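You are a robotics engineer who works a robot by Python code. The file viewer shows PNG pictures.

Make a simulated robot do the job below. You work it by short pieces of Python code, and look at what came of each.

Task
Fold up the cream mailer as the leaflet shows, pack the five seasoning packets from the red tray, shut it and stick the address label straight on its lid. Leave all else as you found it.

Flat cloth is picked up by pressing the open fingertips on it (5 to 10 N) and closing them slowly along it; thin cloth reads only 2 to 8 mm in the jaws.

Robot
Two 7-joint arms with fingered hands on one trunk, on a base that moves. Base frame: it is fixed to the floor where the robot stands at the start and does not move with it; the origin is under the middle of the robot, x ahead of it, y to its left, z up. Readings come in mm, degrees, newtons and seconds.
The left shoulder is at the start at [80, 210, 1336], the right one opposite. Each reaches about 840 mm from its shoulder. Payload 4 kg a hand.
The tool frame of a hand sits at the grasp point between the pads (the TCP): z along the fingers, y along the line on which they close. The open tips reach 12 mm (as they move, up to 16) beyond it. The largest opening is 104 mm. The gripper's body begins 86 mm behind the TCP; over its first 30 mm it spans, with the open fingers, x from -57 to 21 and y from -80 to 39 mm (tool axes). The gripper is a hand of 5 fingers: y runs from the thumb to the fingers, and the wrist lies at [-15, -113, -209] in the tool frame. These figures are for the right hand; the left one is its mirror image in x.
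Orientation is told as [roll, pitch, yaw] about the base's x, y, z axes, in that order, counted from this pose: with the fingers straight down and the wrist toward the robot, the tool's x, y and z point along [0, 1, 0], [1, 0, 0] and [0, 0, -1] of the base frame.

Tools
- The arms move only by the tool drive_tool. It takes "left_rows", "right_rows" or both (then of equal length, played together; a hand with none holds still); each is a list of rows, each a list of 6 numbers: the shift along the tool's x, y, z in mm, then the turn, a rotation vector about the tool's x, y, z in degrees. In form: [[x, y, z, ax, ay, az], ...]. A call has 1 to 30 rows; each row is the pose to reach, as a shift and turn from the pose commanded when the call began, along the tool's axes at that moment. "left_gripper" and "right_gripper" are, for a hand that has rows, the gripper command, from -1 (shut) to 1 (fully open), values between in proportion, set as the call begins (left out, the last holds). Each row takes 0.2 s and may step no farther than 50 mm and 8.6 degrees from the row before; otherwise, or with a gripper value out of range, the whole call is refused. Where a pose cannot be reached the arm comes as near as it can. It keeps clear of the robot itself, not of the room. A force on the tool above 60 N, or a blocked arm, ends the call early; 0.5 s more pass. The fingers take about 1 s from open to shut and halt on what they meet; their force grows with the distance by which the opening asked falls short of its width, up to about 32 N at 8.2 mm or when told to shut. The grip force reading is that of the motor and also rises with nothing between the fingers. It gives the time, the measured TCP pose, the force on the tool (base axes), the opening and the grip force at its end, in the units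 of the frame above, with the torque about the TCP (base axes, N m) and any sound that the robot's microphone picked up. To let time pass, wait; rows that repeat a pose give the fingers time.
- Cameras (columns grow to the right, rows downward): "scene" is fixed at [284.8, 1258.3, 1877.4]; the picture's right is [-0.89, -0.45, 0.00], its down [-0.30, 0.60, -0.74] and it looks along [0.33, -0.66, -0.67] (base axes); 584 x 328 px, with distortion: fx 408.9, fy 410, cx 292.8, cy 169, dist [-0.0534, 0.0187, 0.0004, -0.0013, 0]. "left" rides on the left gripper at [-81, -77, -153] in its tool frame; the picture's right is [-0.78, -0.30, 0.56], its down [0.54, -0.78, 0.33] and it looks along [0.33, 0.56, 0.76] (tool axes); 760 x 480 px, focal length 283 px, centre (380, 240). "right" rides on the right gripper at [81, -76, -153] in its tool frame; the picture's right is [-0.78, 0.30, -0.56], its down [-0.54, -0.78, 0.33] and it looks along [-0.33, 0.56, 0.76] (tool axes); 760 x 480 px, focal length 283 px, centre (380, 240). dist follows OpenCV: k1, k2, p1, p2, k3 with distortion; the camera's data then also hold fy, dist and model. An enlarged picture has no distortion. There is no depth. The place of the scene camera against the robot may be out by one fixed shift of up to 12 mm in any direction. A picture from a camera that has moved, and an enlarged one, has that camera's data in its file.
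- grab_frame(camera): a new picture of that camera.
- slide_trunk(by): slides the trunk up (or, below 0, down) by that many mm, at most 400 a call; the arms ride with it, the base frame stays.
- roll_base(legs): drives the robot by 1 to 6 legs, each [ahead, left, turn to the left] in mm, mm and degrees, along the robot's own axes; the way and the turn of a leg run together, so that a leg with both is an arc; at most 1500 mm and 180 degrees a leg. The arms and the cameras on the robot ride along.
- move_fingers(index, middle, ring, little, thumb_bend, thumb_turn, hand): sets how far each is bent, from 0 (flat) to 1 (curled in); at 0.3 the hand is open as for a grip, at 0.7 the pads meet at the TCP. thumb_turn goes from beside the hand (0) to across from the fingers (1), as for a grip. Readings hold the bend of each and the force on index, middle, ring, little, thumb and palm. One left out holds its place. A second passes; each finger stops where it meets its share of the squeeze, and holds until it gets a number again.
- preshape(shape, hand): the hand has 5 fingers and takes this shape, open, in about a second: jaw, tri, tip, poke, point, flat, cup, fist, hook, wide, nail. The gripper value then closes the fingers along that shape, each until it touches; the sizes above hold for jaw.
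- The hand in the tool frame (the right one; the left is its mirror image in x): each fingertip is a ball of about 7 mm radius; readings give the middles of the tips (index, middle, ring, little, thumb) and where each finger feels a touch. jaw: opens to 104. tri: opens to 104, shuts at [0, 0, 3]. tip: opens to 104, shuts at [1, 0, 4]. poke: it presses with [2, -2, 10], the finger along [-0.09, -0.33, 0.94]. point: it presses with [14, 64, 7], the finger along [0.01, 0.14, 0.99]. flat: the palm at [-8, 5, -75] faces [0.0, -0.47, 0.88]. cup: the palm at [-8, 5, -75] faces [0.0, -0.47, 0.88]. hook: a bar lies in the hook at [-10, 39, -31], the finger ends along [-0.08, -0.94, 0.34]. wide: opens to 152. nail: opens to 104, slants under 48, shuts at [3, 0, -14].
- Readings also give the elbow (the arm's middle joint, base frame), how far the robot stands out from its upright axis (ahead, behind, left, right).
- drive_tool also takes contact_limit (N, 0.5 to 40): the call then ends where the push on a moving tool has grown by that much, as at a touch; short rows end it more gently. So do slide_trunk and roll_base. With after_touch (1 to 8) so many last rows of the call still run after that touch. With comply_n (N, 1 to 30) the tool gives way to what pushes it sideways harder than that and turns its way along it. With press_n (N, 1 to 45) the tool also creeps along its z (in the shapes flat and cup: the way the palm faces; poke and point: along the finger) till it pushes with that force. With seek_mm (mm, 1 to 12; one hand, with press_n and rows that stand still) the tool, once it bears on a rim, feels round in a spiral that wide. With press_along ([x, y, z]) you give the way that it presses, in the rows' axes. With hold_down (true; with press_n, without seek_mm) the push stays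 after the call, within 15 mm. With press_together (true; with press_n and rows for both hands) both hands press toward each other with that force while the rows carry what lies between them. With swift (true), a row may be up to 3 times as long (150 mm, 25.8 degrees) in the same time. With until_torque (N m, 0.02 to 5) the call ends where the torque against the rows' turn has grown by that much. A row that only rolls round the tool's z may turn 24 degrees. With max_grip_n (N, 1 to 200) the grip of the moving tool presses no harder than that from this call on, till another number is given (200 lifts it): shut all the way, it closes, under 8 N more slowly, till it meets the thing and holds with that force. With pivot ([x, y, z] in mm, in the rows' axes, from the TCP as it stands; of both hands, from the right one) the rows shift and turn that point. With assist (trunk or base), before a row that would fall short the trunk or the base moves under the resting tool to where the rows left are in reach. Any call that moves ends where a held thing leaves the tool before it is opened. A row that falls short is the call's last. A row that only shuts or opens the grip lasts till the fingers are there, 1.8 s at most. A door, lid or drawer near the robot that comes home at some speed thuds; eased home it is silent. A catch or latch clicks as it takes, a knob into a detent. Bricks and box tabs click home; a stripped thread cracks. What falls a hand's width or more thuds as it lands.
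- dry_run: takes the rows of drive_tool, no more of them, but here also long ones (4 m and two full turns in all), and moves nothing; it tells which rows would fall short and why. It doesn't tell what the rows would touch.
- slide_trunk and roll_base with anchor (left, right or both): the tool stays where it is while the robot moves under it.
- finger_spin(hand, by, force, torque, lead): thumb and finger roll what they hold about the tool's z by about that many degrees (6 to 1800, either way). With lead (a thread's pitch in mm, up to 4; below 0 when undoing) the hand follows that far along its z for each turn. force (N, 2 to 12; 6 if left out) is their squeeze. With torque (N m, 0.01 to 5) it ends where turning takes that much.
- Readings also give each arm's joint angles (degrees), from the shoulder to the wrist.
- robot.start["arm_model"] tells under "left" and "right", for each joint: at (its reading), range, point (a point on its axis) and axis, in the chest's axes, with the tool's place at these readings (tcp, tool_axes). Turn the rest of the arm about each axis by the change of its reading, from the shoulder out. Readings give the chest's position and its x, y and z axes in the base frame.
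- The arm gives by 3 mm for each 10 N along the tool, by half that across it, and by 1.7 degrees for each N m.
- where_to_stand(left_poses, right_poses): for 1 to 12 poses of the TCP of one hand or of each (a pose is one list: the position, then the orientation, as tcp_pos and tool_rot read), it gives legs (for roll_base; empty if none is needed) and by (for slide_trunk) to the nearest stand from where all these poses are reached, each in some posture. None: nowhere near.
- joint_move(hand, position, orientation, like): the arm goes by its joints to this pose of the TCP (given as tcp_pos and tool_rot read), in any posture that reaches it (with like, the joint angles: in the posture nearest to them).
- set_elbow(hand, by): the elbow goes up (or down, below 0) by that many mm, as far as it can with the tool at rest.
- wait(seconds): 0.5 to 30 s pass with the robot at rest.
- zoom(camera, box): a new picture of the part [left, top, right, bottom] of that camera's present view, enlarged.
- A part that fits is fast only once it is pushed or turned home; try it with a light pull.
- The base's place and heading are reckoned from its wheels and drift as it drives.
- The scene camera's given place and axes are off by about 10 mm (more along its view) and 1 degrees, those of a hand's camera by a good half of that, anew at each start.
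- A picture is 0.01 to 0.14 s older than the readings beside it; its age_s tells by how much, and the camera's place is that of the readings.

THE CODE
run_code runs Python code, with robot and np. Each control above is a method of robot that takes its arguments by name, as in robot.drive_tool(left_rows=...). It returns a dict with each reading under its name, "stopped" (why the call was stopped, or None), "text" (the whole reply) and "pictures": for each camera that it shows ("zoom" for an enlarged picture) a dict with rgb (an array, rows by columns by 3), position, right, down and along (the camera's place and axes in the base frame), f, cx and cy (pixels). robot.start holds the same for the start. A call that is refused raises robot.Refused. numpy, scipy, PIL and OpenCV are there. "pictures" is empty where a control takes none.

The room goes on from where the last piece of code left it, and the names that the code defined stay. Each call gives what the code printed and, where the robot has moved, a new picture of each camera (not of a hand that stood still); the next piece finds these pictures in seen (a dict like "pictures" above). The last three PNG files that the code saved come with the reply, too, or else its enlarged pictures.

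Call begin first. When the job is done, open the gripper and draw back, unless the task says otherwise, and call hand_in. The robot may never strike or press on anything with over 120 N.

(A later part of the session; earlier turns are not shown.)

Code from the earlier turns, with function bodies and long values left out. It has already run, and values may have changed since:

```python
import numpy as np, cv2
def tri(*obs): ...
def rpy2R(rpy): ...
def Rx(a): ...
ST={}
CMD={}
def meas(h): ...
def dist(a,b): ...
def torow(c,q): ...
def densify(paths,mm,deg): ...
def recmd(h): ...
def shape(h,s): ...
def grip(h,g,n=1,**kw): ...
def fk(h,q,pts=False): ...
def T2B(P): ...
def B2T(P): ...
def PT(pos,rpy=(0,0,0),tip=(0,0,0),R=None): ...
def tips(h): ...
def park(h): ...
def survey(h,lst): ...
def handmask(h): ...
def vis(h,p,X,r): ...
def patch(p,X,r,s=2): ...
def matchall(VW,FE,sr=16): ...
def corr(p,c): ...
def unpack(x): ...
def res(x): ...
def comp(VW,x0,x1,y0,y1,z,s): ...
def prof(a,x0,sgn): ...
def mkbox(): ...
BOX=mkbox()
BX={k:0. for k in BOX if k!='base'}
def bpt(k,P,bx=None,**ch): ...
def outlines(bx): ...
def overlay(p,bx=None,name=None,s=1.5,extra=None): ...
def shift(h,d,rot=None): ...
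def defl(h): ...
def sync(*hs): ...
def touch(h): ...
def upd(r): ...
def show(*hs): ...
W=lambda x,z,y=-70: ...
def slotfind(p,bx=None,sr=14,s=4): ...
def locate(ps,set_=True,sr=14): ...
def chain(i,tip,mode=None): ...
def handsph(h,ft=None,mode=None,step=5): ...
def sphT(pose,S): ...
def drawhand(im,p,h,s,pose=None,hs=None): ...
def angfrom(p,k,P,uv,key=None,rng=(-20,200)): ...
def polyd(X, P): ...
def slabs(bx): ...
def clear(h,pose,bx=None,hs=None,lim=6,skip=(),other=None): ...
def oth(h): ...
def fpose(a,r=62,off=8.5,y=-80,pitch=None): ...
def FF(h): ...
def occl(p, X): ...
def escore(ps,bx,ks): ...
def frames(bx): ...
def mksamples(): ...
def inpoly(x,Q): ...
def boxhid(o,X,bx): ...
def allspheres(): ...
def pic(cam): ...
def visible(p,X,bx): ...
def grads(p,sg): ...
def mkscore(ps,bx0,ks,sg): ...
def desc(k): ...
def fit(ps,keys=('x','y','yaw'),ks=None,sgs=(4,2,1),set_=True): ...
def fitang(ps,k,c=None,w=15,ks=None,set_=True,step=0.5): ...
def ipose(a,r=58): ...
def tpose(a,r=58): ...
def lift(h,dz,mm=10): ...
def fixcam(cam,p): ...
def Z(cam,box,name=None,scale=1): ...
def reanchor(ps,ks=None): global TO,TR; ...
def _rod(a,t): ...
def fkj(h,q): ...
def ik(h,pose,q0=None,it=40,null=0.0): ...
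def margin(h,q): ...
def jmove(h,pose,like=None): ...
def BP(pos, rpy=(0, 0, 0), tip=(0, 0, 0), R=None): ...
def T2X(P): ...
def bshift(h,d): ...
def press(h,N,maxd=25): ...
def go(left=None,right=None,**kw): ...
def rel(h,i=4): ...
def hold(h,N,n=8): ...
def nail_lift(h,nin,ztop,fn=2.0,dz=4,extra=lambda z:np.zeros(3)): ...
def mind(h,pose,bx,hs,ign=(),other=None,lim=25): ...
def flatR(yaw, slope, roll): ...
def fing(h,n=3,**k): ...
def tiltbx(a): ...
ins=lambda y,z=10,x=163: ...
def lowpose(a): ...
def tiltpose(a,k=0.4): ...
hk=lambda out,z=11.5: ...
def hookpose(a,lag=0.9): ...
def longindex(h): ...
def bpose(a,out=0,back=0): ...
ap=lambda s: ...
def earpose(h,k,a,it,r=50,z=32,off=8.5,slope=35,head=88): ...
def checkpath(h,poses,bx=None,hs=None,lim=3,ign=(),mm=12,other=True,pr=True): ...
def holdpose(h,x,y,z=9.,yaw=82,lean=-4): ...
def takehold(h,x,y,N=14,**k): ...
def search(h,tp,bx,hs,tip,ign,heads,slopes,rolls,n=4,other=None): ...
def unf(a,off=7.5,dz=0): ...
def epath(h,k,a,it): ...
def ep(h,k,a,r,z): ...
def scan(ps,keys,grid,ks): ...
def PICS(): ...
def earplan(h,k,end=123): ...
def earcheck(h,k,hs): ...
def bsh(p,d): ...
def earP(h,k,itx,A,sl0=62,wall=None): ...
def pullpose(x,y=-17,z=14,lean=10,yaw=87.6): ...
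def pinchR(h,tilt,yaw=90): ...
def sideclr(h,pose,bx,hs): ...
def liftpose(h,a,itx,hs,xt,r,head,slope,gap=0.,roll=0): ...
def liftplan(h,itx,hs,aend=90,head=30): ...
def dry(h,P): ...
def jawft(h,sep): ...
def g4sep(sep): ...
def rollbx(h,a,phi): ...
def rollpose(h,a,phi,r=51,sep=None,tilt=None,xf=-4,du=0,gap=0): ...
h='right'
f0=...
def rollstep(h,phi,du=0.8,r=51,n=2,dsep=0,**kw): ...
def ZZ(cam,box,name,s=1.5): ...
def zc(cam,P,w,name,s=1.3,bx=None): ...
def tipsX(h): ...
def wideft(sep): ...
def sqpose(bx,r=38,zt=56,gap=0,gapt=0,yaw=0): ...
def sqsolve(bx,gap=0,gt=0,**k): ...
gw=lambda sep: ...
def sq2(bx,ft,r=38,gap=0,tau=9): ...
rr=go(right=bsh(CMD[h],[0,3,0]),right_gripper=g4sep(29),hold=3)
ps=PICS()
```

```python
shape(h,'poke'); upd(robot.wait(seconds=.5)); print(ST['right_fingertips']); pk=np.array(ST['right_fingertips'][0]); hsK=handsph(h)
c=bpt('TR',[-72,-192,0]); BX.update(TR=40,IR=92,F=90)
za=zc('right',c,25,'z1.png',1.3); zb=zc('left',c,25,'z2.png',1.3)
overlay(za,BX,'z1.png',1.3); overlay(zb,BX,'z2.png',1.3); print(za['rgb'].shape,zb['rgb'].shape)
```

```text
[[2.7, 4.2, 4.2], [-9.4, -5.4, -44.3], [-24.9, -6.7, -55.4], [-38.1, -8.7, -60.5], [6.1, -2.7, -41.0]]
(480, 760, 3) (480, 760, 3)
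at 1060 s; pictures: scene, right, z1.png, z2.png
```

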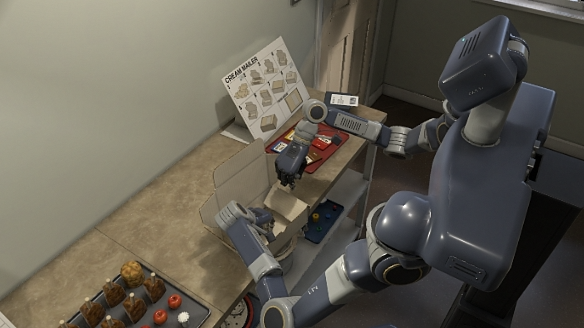

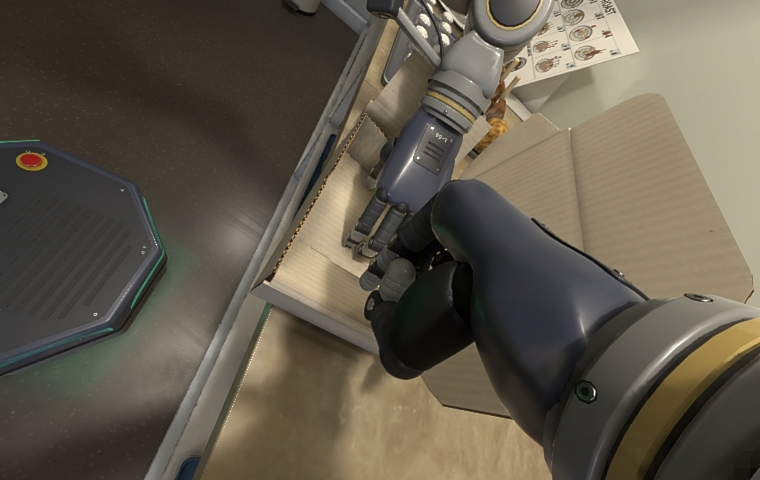

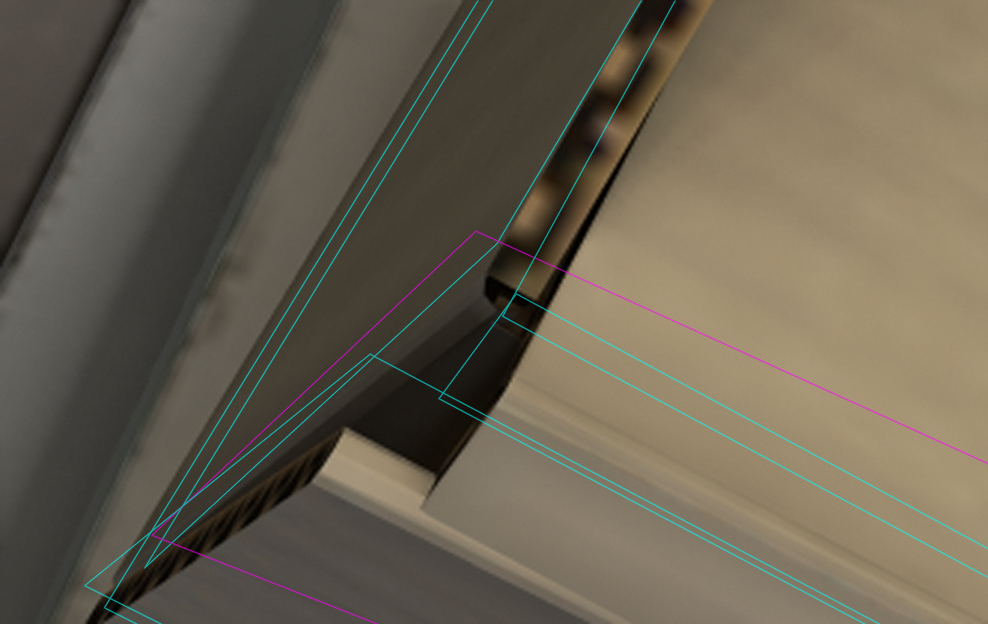

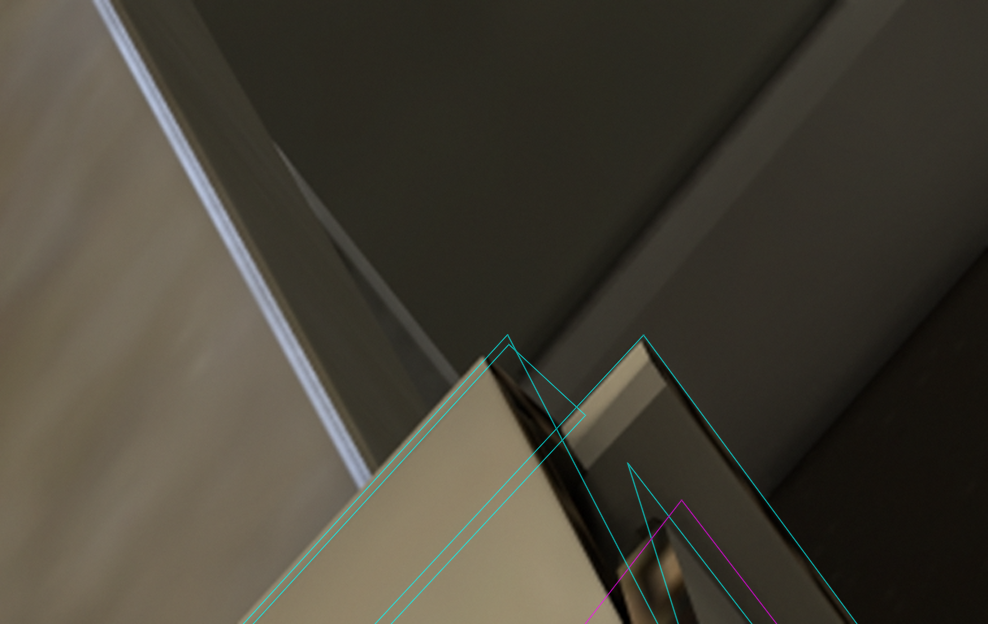

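```python
def T2(a,b,s=1.3): 
    X,e=tri((za,a[0]/s,a[1]/s),(zb,b[0]/s,b[1]/s)); return T2X(B2T(X)).round(1),e
print('ridge',T2((507,395),(483,357))); print('wall top out',T2((328,458),(643,340))); print('wall top in',T2((345,428),(665,378)));print('F top',T2((487,285),(660,522)))
def wft(sep):
    z=np.interp(sep,[99,113,135.5,143,151,168],[4.1,4.2,0.3,-4.2,-7,-14]); ft=wideft(sep); ft[:,2]+=z-4; return ft
def pokepose(h,x,u,z,yaw=30):
    s=1 if h=='left' else -1; return BP([x,s*u,z+7],R=rpy2R([0,0,-s*yaw]),tip=pk*np.array([-s,1,1]))
def pushpose(hl,u,z,ft,tilt,x=-4):
    s=1 if hl=='left' else -1; return BP([x,-s*u,z],R=pinchR(hl,tilt),tip=(ft[0]+ft[1])/2)
bx=dict(BX,SR=90,TR=80,IR=100)
for yaw in(0,20,40):
  pr=pokepose('right',2,111,74,yaw); print(yaw,clear('right',pr,bx,hsK,lim=10),round(margin('right',ik('right',pr)[0])))
  for tilt,sep in((8,151),(12,140),(16,120)):
    ft=wft(sep); pl=pushpose('left',101,sep*np.sin(np.radians(tilt))+12,ft,tilt); print('   ',tilt,sep,clear('left',pl,bx,handsph('left',ft),lim=10,other=(pr,hsK)))
```

```text
ridge (array([ -70.3, -119.3,   75.4]), [0.2, 0.2])
wall top out (array([ -74.6, -123.4,   70. ]), [0.1, 0.1])
wall top in (array([ -74.6, -121.7,   69.1]), [0.1, 0.1])
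F top (array([ -72.6, -113.4,   69.1]), [0.2, 0.2])
0 {('ix2', 'SR'): 2.4, ('ix2', 'TR'): 0.5, ('ix2', 'IR'): 0.5} 26
    8 151 {('th2', 'base'): 4.7, ('md2', 'eFR'): 1.6, ('md1', 'eFR'): 1.6, ('ix2', 'eFR'): -2.0, ('ix1', 'eFR'): 8.9, ('lt2', 'eBR'): 4.2, ('md2', 'eBR'): -0.2, ('rg2', 'eBR'): 0.3, ('md1', 'eBR'): -0.2, ('rg1', 'eBR'): 6.1, ('lt2', 'SR'): 9.5, ('md2', 'SR'): 5.7, ('rg2', 'SR'): 6.0, ('md1', 'SR'): 5.7, ('ix2', 'SR'): 7.0, ('md1', 'TR'): 7.5, ('lt2', 'IR'): 3.2, ('md2', 'IR'): -0.6, ('rg2', 'IR'): -0.3, ('md1', 'IR'): -0.6, ('rg1', 'IR'): 5.5, ('ix2', 'IR'): 0.7, ('th2', 'table'): 6.2, ('md2', 'other'): 8.1, ('md1', 'other'): -1.7, ('md0', 'other'): -1.3}
    12 140 {('th2', 'base'): 4.7, ('md2', 'eFR'): 2.2, ('md1', 'eFR'): 3.5, ('ix2', 'eFR'): -2.0, ('lt2', 'eBR'): 5.6, ('md2', 'eBR'): 0.3, ('rg2', 'eBR'): 0.6, ('md1', 'eBR'): 0.8, ('rg1', 'eBR'): 7.2, ('md2', 'SR'): 6.4, ('rg2', 'SR'): 6.3, ('md1', 'SR'): 6.5, ('ix2', 'SR'): 7.1, ('lt2', 'TR'): 8.8, ('md2', 'TR'): 7.2, ('rg2', 'TR'): 10.0, ('md1', 'TR'): 5.1, ('rg1', 'TR'): 10.0, ('lt2', 'IR'): 4.6, ('md2', 'IR'): 0.1, ('rg2', 'IR'): 0.0, ('md1', 'IR'): 0.2, ('rg1', 'IR'): 6.7, ('ix2', 'IR'): 0.8, ('th2', 'table'): 6.2, ('md2', 'other'): 0.9, ('rg2', 'other'): 8.7, ('md1', 'other'): -4.2, ('rg1', 'other'): 8.2, ('md0', 'other'): -1.7}
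    16 120 {('th2', 'base'): 4.6, ('md2', 'eFR'): 2.3, ('md1', 'eFR'): 5.8, ('ix2', 'eFR'): -2.0, ('lt2', 'eBR'): 7.1, ('md2', 'eBR'): 0.3, ('rg2', 'eBR'): 0.8, ('md1', 'eBR'): 2.0, ('rg1', 'eBR'): 7.0, ('md2', 'SR'): 6.1, ('rg2', 'SR'): 6.6, ('md1', 'SR'): 6.1, ('ix2', 'SR'): 7.1, ('lt2', 'TR'): 7.9, ('md2', 'TR'): 3.8, ('rg2', 'TR'): 7.5, ('md1', 'TR'): 2.6, ('rg1', 'TR'): 7.5, ('lt2', 'IR'): 6.1, ('md2', 'IR'): -0.2, ('rg2', 'IR'): 0.3, ('md1', 'IR'): -0.2, ('rg1', 'IR'): 6.3, ('ix2', 'IR'): 0.8, ('th2', 'table'): 6.1, ('rg0', 'other'): 9.6, ('md2', 'other'): -2.8, ('md1', 'other'): -6.8, ('rg1', 'other'): 5.9, ('rg2', 'other'): 6.1, ('md0', 'other'): -3.8}
20 {('ix2', 'SR'): 2.4, ('ix2', 'TR'): 0.5, ('ix2', 'IR'): 0.5} 35
    8 151 {('th2', 'base'): 4.7, ('md2', 'eFR'): 1.6, ('md1', 'eFR'): 1.6, ('ix2', 'eFR'): -2.0, ('ix1', 'eFR'): 8.9, ('lt2', 'eBR'): 4.2, ('md2', 'eBR'): -0.2, ('rg2', 'eBR'): 0.3, ('md1', 'eBR'): -0.2, ('rg1', 'eBR'): 6.1, ('lt2', 'SR'): 9.5, ('md2', 'SR'): 5.7, ('rg2', 'SR'): 6.0, ('md1', 'SR'): 5.7, ('ix2', 'SR'): 7.0, ('md1', 'TR'): 7.5, ('lt2', 'IR'): 3.2, ('md2', 'IR'): -0.6, ('rg2', 'IR'): -0.3, ('md1', 'IR'): -0.6, ('rg1', 'IR'): 5.5, ('ix2', 'IR'): 0.7, ('th2', 'table'): 6.2, ('md2', 'other'): 8.1, ('md1', 'other'): -1.7, ('md0', 'other'): -1.3}
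    12 140 {('th2', 'base'): 4.7, ('md2', 'eFR'): 2.2, ('md1', 'eFR'): 3.5, ('ix2', 'eFR'): -2.0, ('lt2', 'eBR'): 5.6, ('md2', 'eBR'): 0.3, ('rg2', 'eBR'): 0.6, ('md1', 'eBR'): 0.8, ('rg1', 'eBR'): 7.2, ('md2', 'SR'): 6.4, ('rg2', 'SR'): 6.3, ('md1', 'SR'): 6.5, ('ix2', 'SR'): 7.1, ('lt2', 'TR'): 8.8, ('md2', 'TR'): 7.2, ('rg2', 'TR'): 10.0, ('md1', 'TR'): 5.1, ('rg1', 'TR'): 10.0, ('lt2', 'IR'): 4.6, ('md2', 'IR'): 0.1, ('rg2', 'IR'): 0.0, ('md1', 'IR'): 0.2, ('rg1', 'IR'): 6.7, ('ix2', 'IR'): 0.8, ('th2', 'table'): 6.2, ('md2', 'other'): 0.9, ('rg2', 'other'): 8.7, ('md1', 'other'): -4.2, ('rg1', 'other'): 8.2, ('md0', 'other'): -2.1}
    16 120 {('th2', 'base'): 4.6, ('md2', 'eFR'): 2.3, ('md1', 'eFR'): 5.8, ('ix2', 'eFR'): -2.0, ('lt2', 'eBR'): 7.1, ('md2', 'eBR'): 0.3, ('rg2', 'eBR'): 0.8, ('md1', 'eBR'): 2.0, ('rg1', 'eBR'): 7.0, ('md2', 'SR'): 6.1, ('rg2', 'SR'): 6.6, ('md1', 'SR'): 6.1, ('ix2', 'SR'): 7.1, ('lt2', 'TR'): 7.9, ('md2', 'TR'): 3.8, ('rg2', 'TR'): 7.5, ('md1', 'TR'): 2.6, ('rg1', 'TR'): 7.5, ('lt2', 'IR'): 6.1, ('md2', 'IR'): -0.2, ('rg2', 'IR'): 0.3, ('md1', 'IR'): -0.2, ('rg1', 'IR'): 6.3, ('ix2', 'IR'): 0.8, ('th2', 'table'): 6.1, ('rg0', 'other'): 8.8, ('md2', 'other'): -2.8, ('md1', 'other'): -6.8, ('rg1', 'other'): 5.9, ('rg2', 'other'): 6.1, ('md0', 'other'): -4.7}
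40 {('ix2', 'SR'): 2.4, ('ix2', 'TR'): 0.5, ('ix2', 'IR'): 0.5} 40
    8 151 {('th2', 'base'): 4.7, ('md2', 'eFR'): 1.6, ('md1', 'eFR'): 1.6, ('ix2', 'eFR'): -2.0, ('ix1', 'eFR'): 8.9, ('lt2', 'eBR'): 4.2, ('md2', 'eBR'): -0.2, ('rg2', 'eBR'): 0.3, ('md1', 'eBR'): -0.2, ('rg1', 'eBR'): 6.1, ('lt2', 'SR'): 9.5, ('md2', 'SR'): 5.7, ('rg2', 'SR'): 6.0, ('md1', 'SR'): 5.7, ('ix2', 'SR'): 7.0, ('md1', 'TR'): 7.5, ('lt2', 'IR'): 3.2, ('md2', 'IR'): -0.6, ('rg2', 'IR'): -0.3, ('md1', 'IR'): -0.6, ('rg1', 'IR'): 5.5, ('ix2', 'IR'): 0.7, ('th2', 'table'): 6.2, ('md2', 'other'): 8.1, ('md1', 'other'): -1.7, ('md0', 'other'): -1.3}
    12 140 {('th2', 'base'): 4.7, ('md2', 'eFR'): 2.2, ('md1', 'eFR'): 3.5, ('ix2', 'eFR'): -2.0, ('lt2', 'eBR'): 5.6, ('md2', 'eBR'): 0.3, ('rg2', 'eBR'): 0.6, ('md1', 'eBR'): 0.8, ('rg1', 'eBR'): 7.2, ('md2', 'SR'): 6.4, ('rg2', 'SR'): 6.3, ('md1', 'SR'): 6.5, ('ix2', 'SR'): 7.1, ('lt2', 'TR'): 8.8, ('md2', 'TR'): 7.2, ('rg2', 'TR'): 10.0, ('md1', 'TR'): 5.1, ('rg1', 'TR'): 10.0, ('lt2', 'IR'): 4.6, ('md2', 'IR'): 0.1, ('rg2', 'IR'): 0.0, ('md1', 'IR'): 0.2, ('rg1', 'IR'): 6.7, ('ix2', 'IR'): 0.8, ('th2', 'table'): 6.2, ('md2', 'other'): 0.9, ('rg2', 'other'): 8.7, ('md1', 'other'): -4.2, ('rg1', 'other'): 8.2, ('md0', 'other'): -2.7}
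    16 120 {('th2', 'base'): 4.6, ('md2', 'eFR'): 2.3, ('md1', 'eFR'): 5.8, ('ix2', 'eFR'): -2.0, ('lt2', 'eBR'): 7.1, ('md2', 'eBR'): 0.3, ('rg2', 'eBR'): 0.8, ('md1', 'eBR'): 2.0, ('rg1', 'eBR'): 7.0, ('md2', 'SR'): 6.1, ('rg2', 'SR'): 6.6, ('md1', 'SR'): 6.1, ('ix2', 'SR'): 7.1, ('lt2', 'TR'): 7.9, ('md2', 'TR'): 3.8, ('rg2', 'TR'): 7.5, ('md1', 'TR'): 2.6, ('rg1', 'TR'): 7.5, ('lt2', 'IR'): 6.1, ('md2', 'IR'): -0.2, ('rg2', 'IR'): 0.3, ('md1', 'IR'): -0.2, ('rg1', 'IR'): 6.3, ('ix2', 'IR'): 0.8, ('th2', 'table'): 6.1, ('rg0', 'other'): 8.5, ('md2', 'other'): -2.8, ('md1', 'other'): -6.8, ('rg1', 'other'): 5.9, ('rg2', 'other'): 6.1, ('md0', 'other'): -5.4}
at 1060 s; pictures: none, as the robot has not moved
```

```python
def pokepose(h,x,u,z,yaw=25,lean=6):
    s=1 if h=='left' else -1; return BP([x,s*u,z+7],R=Rx(-s*lean)@rpy2R([0,0,-s*yaw]),tip=pk*np.array([-s,1,1]))
BX.update(SR=84.3,TR=38,IR=96)
P=[pokepose(h,-18,125,115),pokepose(h,-18,119,81)]; m=checkpath(h,P,BX,hsK,lim=10)
go(right=P[0],mm=15,deg=7); go(right=P[1],mm=8,hold=3); f0=FF(h); print(tipsX(h)[0].round(1))
rr=go(right=[CMD[h]]*8,press_n=7,press_along=(CMD[h][1].T@[0,0,-1.]).tolist()); print((FF(h)-f0).round(1),ST[h+'_finger forces'],tipsX(h)[0].round(1))
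rr=go(right=bsh(CMD[h],[0,9,0]),mm=2,hold=3,press_n=12,press_along=(CMD[h][1].T@[0,0,-1.]).tolist()); print((FF(h)-f0).round(1),ST[h+'_finger forces'],tipsX(h)[0].round(1),ST[h+'_fingertips'][0])
go(right=CMD[h],hold=2); print((FF(h)-f0).round(1))
ps=PICS(); b=fit(ps,['SR','TR','IR'],sgs=(4,2,1),set_=False); overlay(ps[2],b,'o2.png',1.5); za=zc('right',c,40,'z1.png',1.3); zb=zc('left',bpt('TR',[-40,-192,0]),60,'z2.png',1.3)
```

```text
path right 17 min 3.3 {('ix2', 'SR'): (9.1, 16), ('ix2', 'TR'): (3.3, 16), ('ix2', 'IR'): (3.3, 16)} ikerr 0.3 q [ 40.  23. -62. 107.  19. -77.  13.]
[ -22.2 -120.    91.1]
[0.3 0.1 5. ] [5.8, 0.0, 0.0, 0.1, 0.1, 0.0] [ -20.1 -122.    82.8]
[-0.7 -0.2 13.1] [12.5, 0.0, 0.0, 0.1, 0.1, 0.0] [ -21.5 -112.4   81.4] [2.3, -0.8, 3.4]
[-1.5  0.1 13.2]
fit {'SR': 90.2, 'TR': 51.0, 'IR': 89.8} score 0.43 n 812
at 1069 s; pictures: scene, right, o2.png, z1.png, z2.png
```

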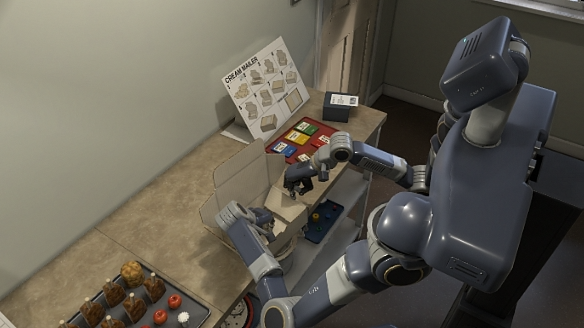

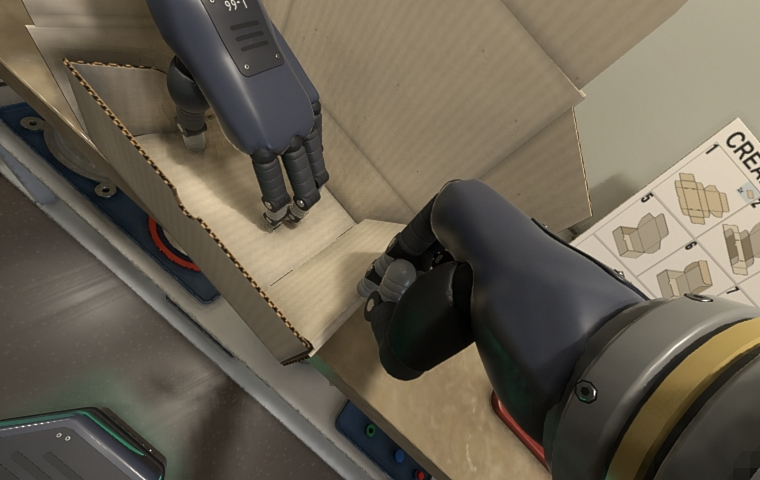

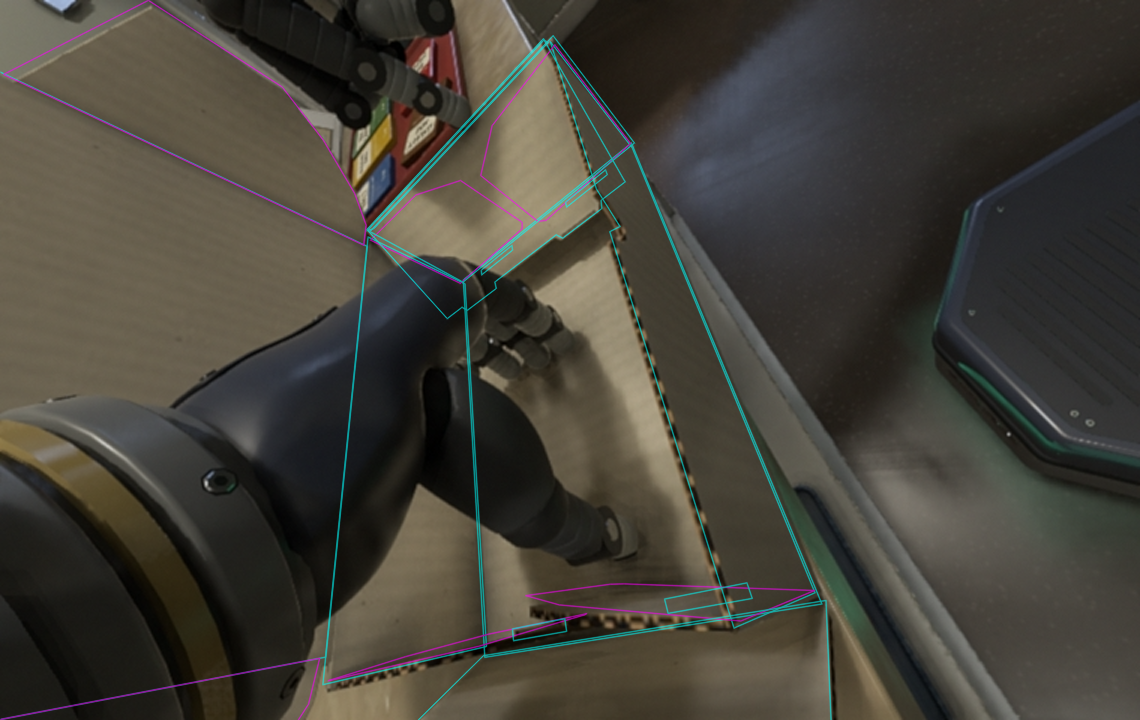

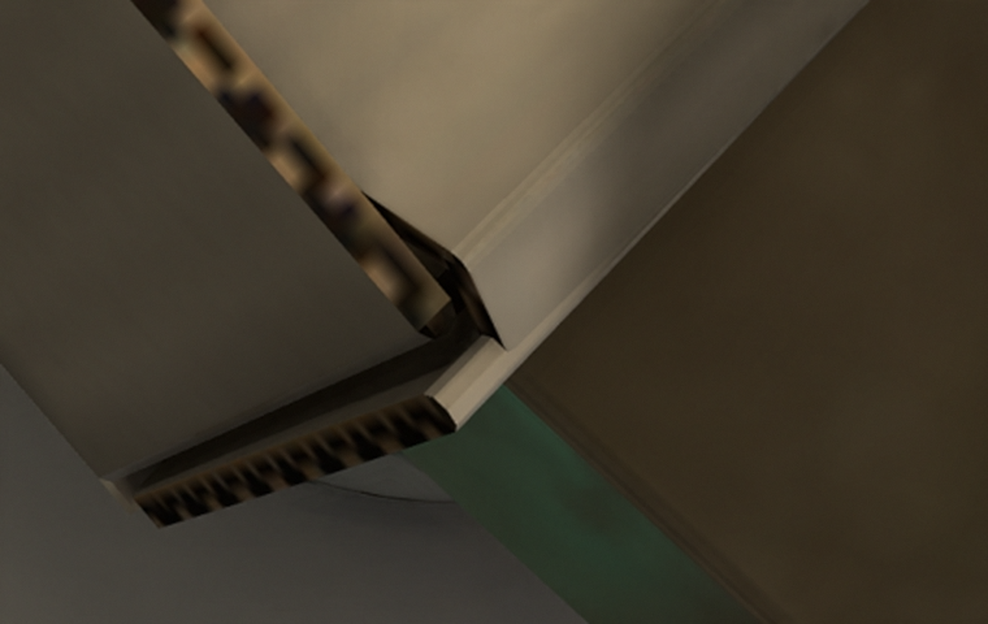

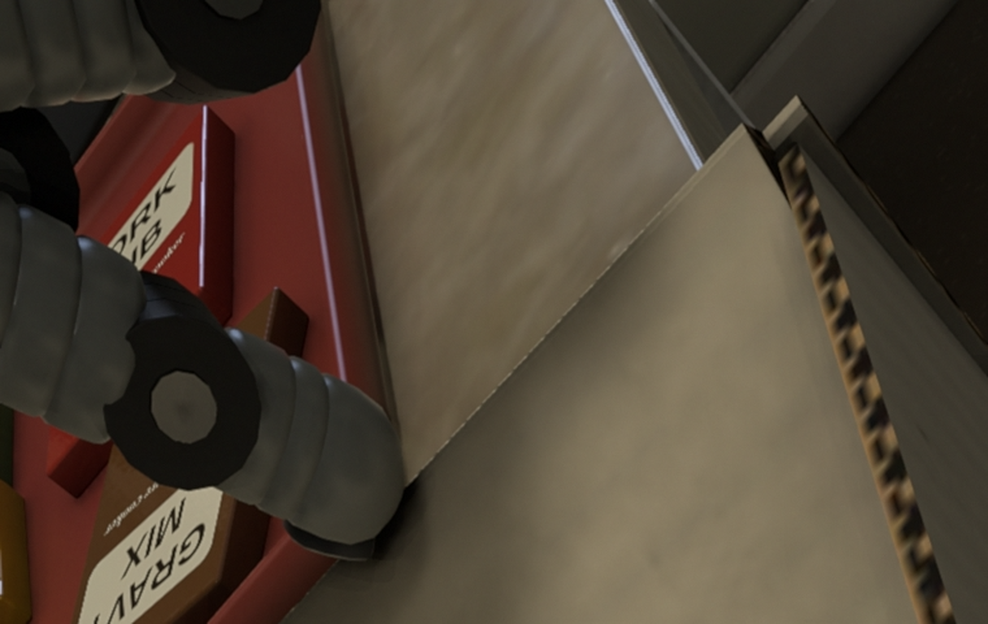

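```python
BX.update(b); hl='left'
recmd(hl); lift(hl,14,4); go(left=bsh(CMD[hl],[3,-32,2]),mm=10,hold=1); grip(hl,0.8,3); ft=np.array(ST['left_fingertips']); print(ft); hsW=handsph(hl); sepW=ft[1,1]-ft[4,1]
def pp(u,z): return pushpose(hl,u,z,ft,np.degrees(np.arcsin((z-13)/sepW)),x=-2)
P=[pp(58,44),pp(66,42)]; m=checkpath(hl,P,BX,hsW,lim=8)
if m>1.5:
    go(left=P,mm=8,hold=2); fl0=FF(hl)
    for u,z in((78,37),(88,34),(95,32),(100,32),(103,32)):
        rr=go(left=pp(u,z),mm=4,hold=2); print(u,(FF(hl)-fl0).round(1),ST['left_finger forces'],tipsX(hl)[1].round(1),'| R',(FF(h)-f0).round(1),tipsX(h)[0].round(1))
        if np.linalg.norm(FF(hl)-fl0)>7: break
ps=PICS(); BX.update(SR=90,TR=62,IR=116); overlay(ps[2],BX,'o2.png',1.5); za=zc('right',c,40,'z1.png',1.3); zb=zc('left',bpt('base',[-20,-108,0]),50,'z2.png',1.3)
```

```text
!off left [5.1 0.5]
  !off left [7.5 0.5]
  !off left [7.8 0.4]
[[ -6.   74.4  -8. ]
 [ 11.   75.1  -5.7]
 [ 28.1  76.  -10.3]
 [ 43.9  72.  -31. ]
 [ -0.4 -76.5  -8. ]]
path left 4 min -2.2 {('md2', 'IR'): (-1.1, 0), ('rg2', 'IR'): (3.2, 0), ('ix2', 'IR'): (-0.9, 0), ('th2', 'eFL'): (-2.2, 2), ('th1', 'eFL'): (-2.2, 2), ('th2', 'base'): (5.7, 2), ('th2', 'table'): (7.2, 2)} ikerr 0.1 q [ 24.  46. -57.  56.  85. -77. -83.]
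at 1073 s; pictures: scene, left, o2.png, z1.png, z2.png
```

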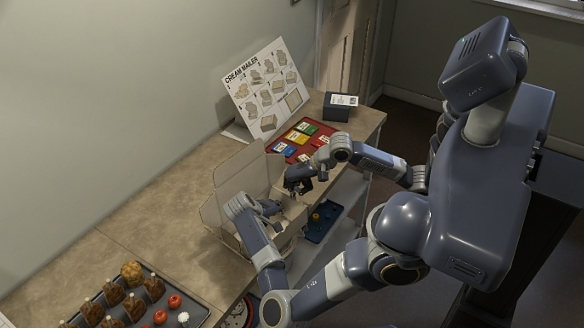

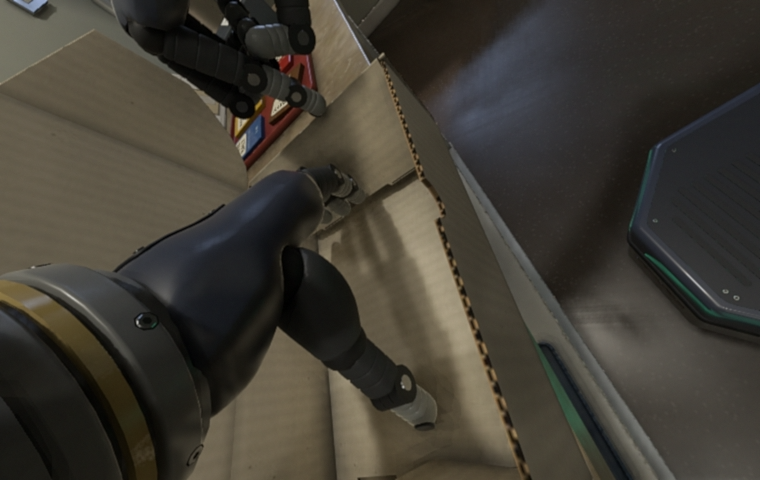

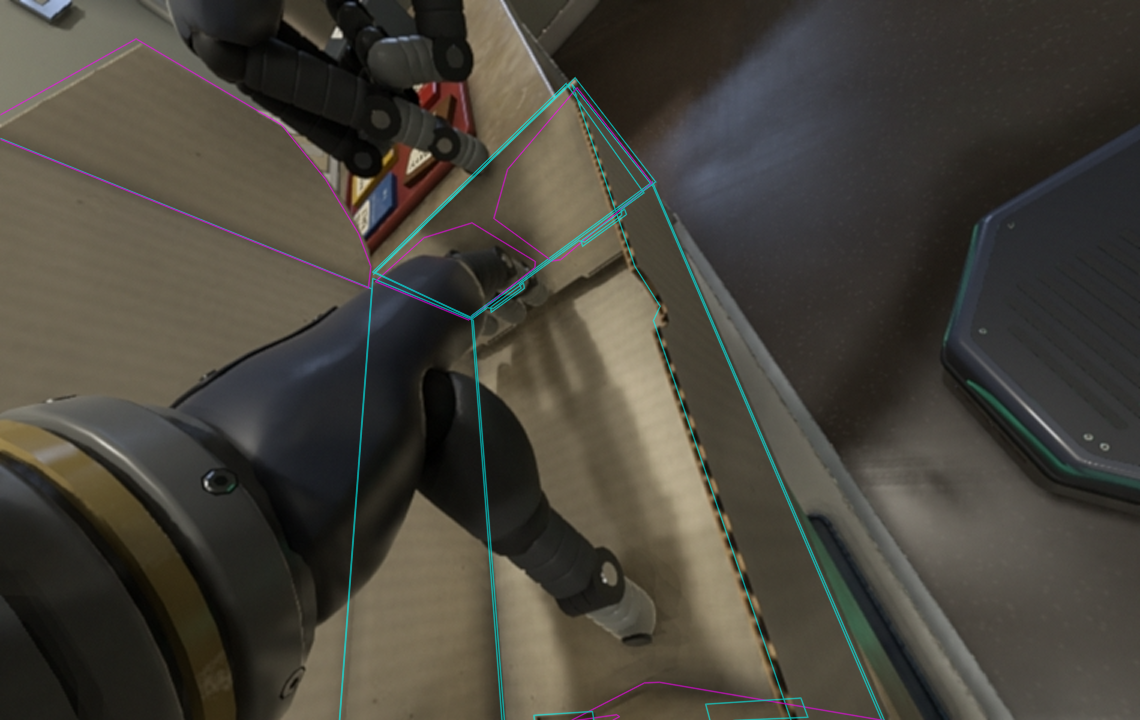

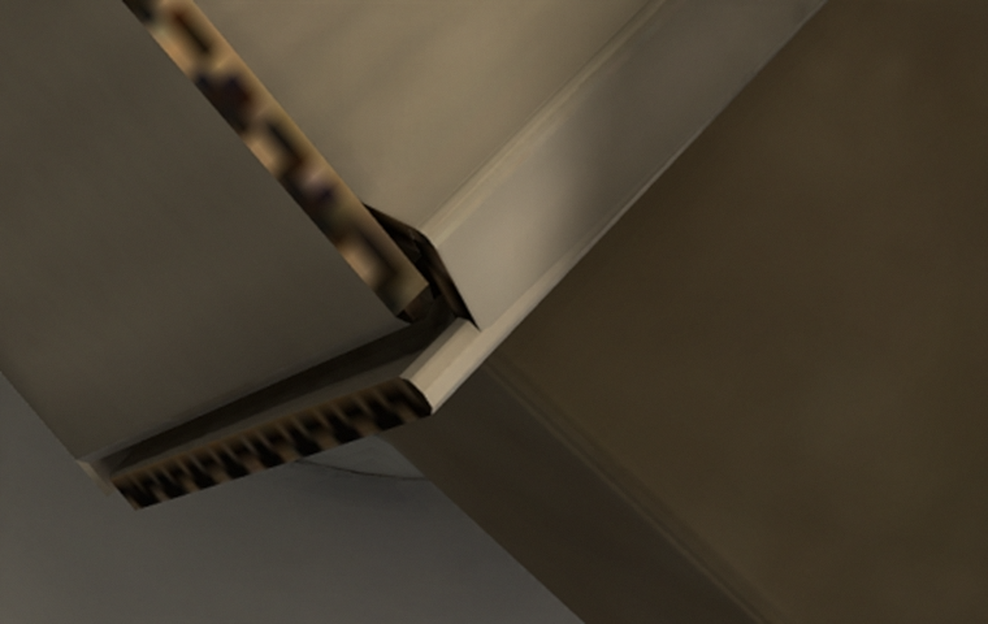

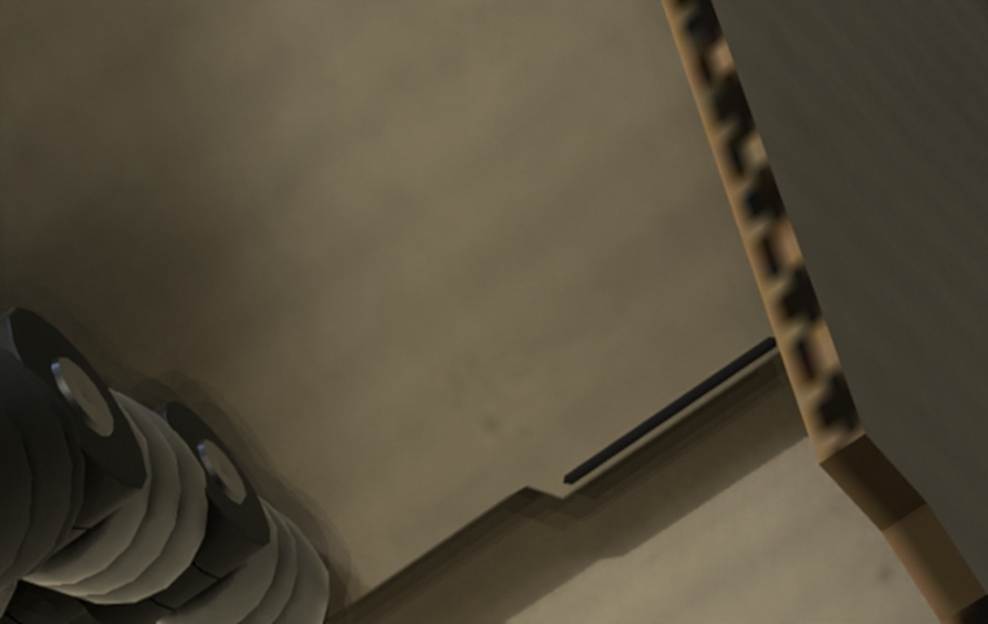

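```python
upd(robot.wait(seconds=.5)); print(dist(meas(hl),CMD[hl]),FF(hl),ST['left_finger forces'],tipsX(hl).round(1).tolist()); recmd(hl)
BX.update(TR=52,IR=95); fit(ps,['x','y','yaw'],sgs=(2,1)); fl0=FF(hl)
for u,z in((78,35),(88,33),(95,32),(100,32),(103,32)):
    rr=go(left=pp(u,z),mm=4,hold=2); print(u,(FF(hl)-fl0).round(1),ST['left_finger forces'],tipsX(hl)[[1,4]].round(1).tolist(),'| R',(FF(h)-f0).round(1),tipsX(h)[0].round(1))
    if np.linalg.norm(FF(hl)-fl0)>7: break
ps=PICS(); BX.update(SR=90,TR=62,IR=116); overlay(ps[2],BX,'o2.png',1.5); za=zc('right',c,40,'z1.png',1.3); zb=zc('left',bpt('base',[-20,-108,0]),50,'z2.png',1.3)
```

```text
(7.792009803456402, 0.36055500081778596) [ 0.1 -0.   0.2] [0.1, 0.0, 0.1, 0.0, 0.0, 0.0] [[-1.5, -73.4, 24.8], [15.5, -71.6, 23.8], [32.2, -70.0, 29.6], [45.6, -63.8, 51.4], [-17.9, 76.7, 23.9]]
fit {'x': -78.6, 'y': 6.6, 'yaw': -7.2} score 0.47 n 718
78 [ 0.  -0.2 -0.2] [0.0, 0.0, 0.0, 0.0, 0.0, 0.0] [[8.0, -81.0, 35.1], [-3.5, 69.3, 15.2]] | R [-0.2  0.1 12.5] [ -21.8 -111.9   82.1]
88 [-0.5  0.3 -0.1] [0.9, 0.0, 0.1, 0.1, 0.0, 0.0] [[7.7, -90.8, 35.2], [-3.8, 60.2, 15.9]] | R [1.9 0.3 7. ] [ -30.4 -112.5   83.6]
95 [ 0.   1.  -0.4] [0.8, 0.1, 0.0, 0.0, 0.0, 0.1] [[8.1, -96.7, 32.6], [-3.5, 54.3, 13.3]] | R [ 1.  -0.3  6.6] [ -31.5 -114.3   82.8]
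100 [ 0.7  1.5 -0.3] [0.9, 0.9, 0.0, 0.0, 0.0, 0.0] [[7.6, -103.3, 33.8], [-4.0, 47.8, 14.5]] | R [ 0.5 -0.5  6.4] [ -31.4 -114.3   82.7]
103 [ 0.   1.8 -0.6] [0.9, 0.7, 0.1, 0.0, 0.0, 0.0] [[8.8, -105.1, 33.8], [-3.4, 44.7, 15.1]] | R [ 0.  -0.6  6.1] [ -29.3 -113.8   83.1]
at 1080 s; pictures: scene, left, o2.png, z1.png, z2.png
```

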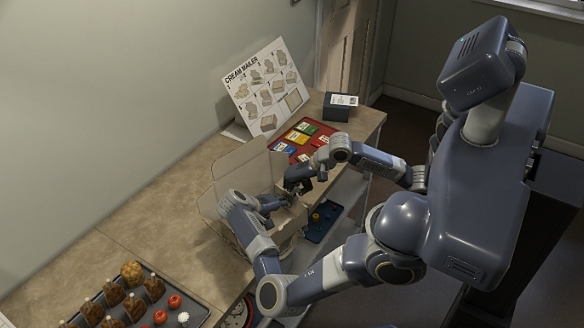

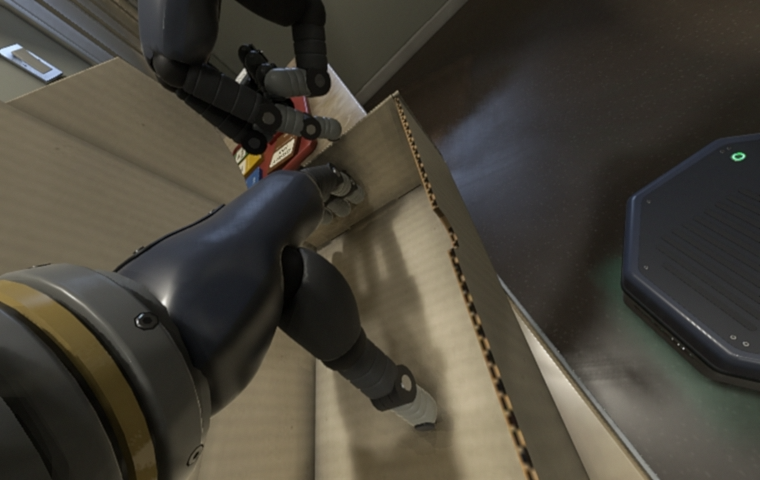

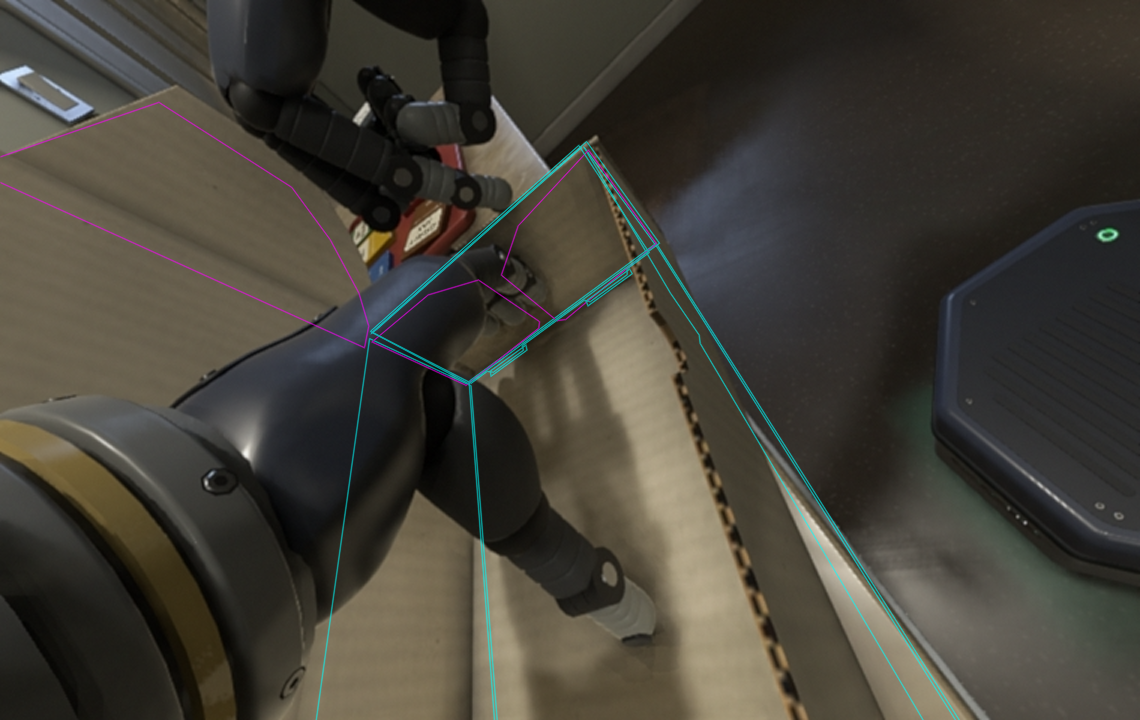

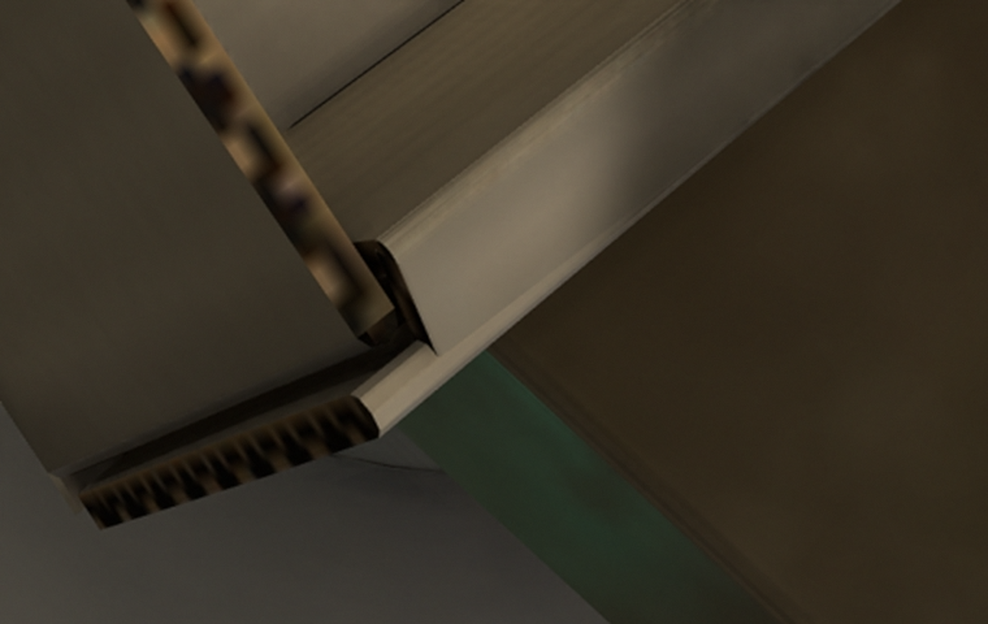

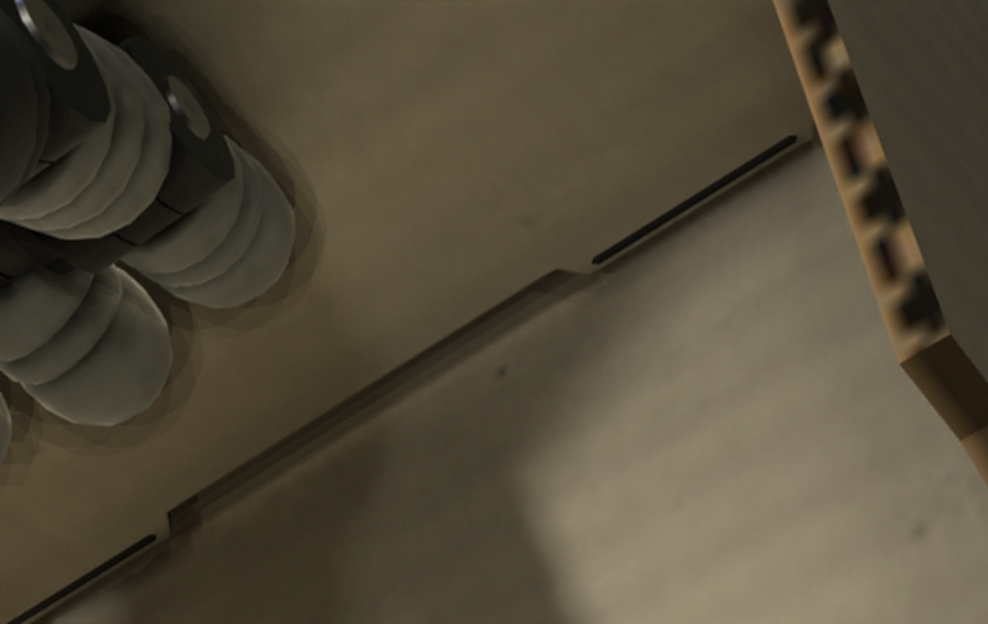

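```python
ZZ('scene',[190,130,340,290],'z1.png',2.5)
sv=dict(BX); best=None
for dx,dyaw,dy in[(0,-3,-3),(0,-6,-4),(-4,-5,-6),(4,-6,-4),(-5,-2,-5)]:
    BX.update(sv); BX.update(x=sv['x']+dx,y=sv['y']+dy,yaw=sv['yaw']+dyaw,IR=108)
    b=fit(ps,['x','y','yaw','IR'],ks=[k for k in BOX if k not in('SL','TL','IL')],sgs=(5,3,1.5),set_=False); f,n=mkscore(ps,b,list(BOX),1.5); sc=f(b)
    if best is None or sc>best[0]: best=(sc,b)
BX.update(best[1]); fit(ps,['F','B','SR','TR','IR'],sgs=(2,1)); overlay(ps[2],BX,'o2.png',1.5); overlay(ps[0],BX,'o0.png',1.5)
print(T2X(B2T(np.array(ST['left_elbow']))).round(), T2X(B2T(meas(hl)[0]+meas(hl)[1]@[15,-113,-209])).round(), ST['left_joint angles'])
```

```text
fit {'x': -70.6, 'y': -2.9, 'yaw': -12.9, 'IR': 112.5} score 0.49 n 618
fit {'x': -70.6, 'y': -2.9, 'yaw': -12.9, 'IR': 112.4} score 0.50 n 616
fit {'x': -70.6, 'y': -2.9, 'yaw': -12.9, 'IR': 112.5} score 0.50 n 617
fit {'x': -70.6, 'y': -2.8, 'yaw': -12.8, 'IR': 112.6} score 0.49 n 618
fit {'x': -70.6, 'y': -2.9, 'yaw': -12.9, 'IR': 112.5} score 0.50 n 616
fit {'F': 90.1, 'B': 86.1, 'SR': 91.0, 'TR': 81.4, 'IR': 94.2} score 0.47 n 683
[-297.  208.  208.] [ -9. 116. 209.] [18.5, 46.2, -57.7, 57.8, 80.8, -73.7, -76.6]
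at 1080 s; pictures: z1.png, o2.png, o0.png
```

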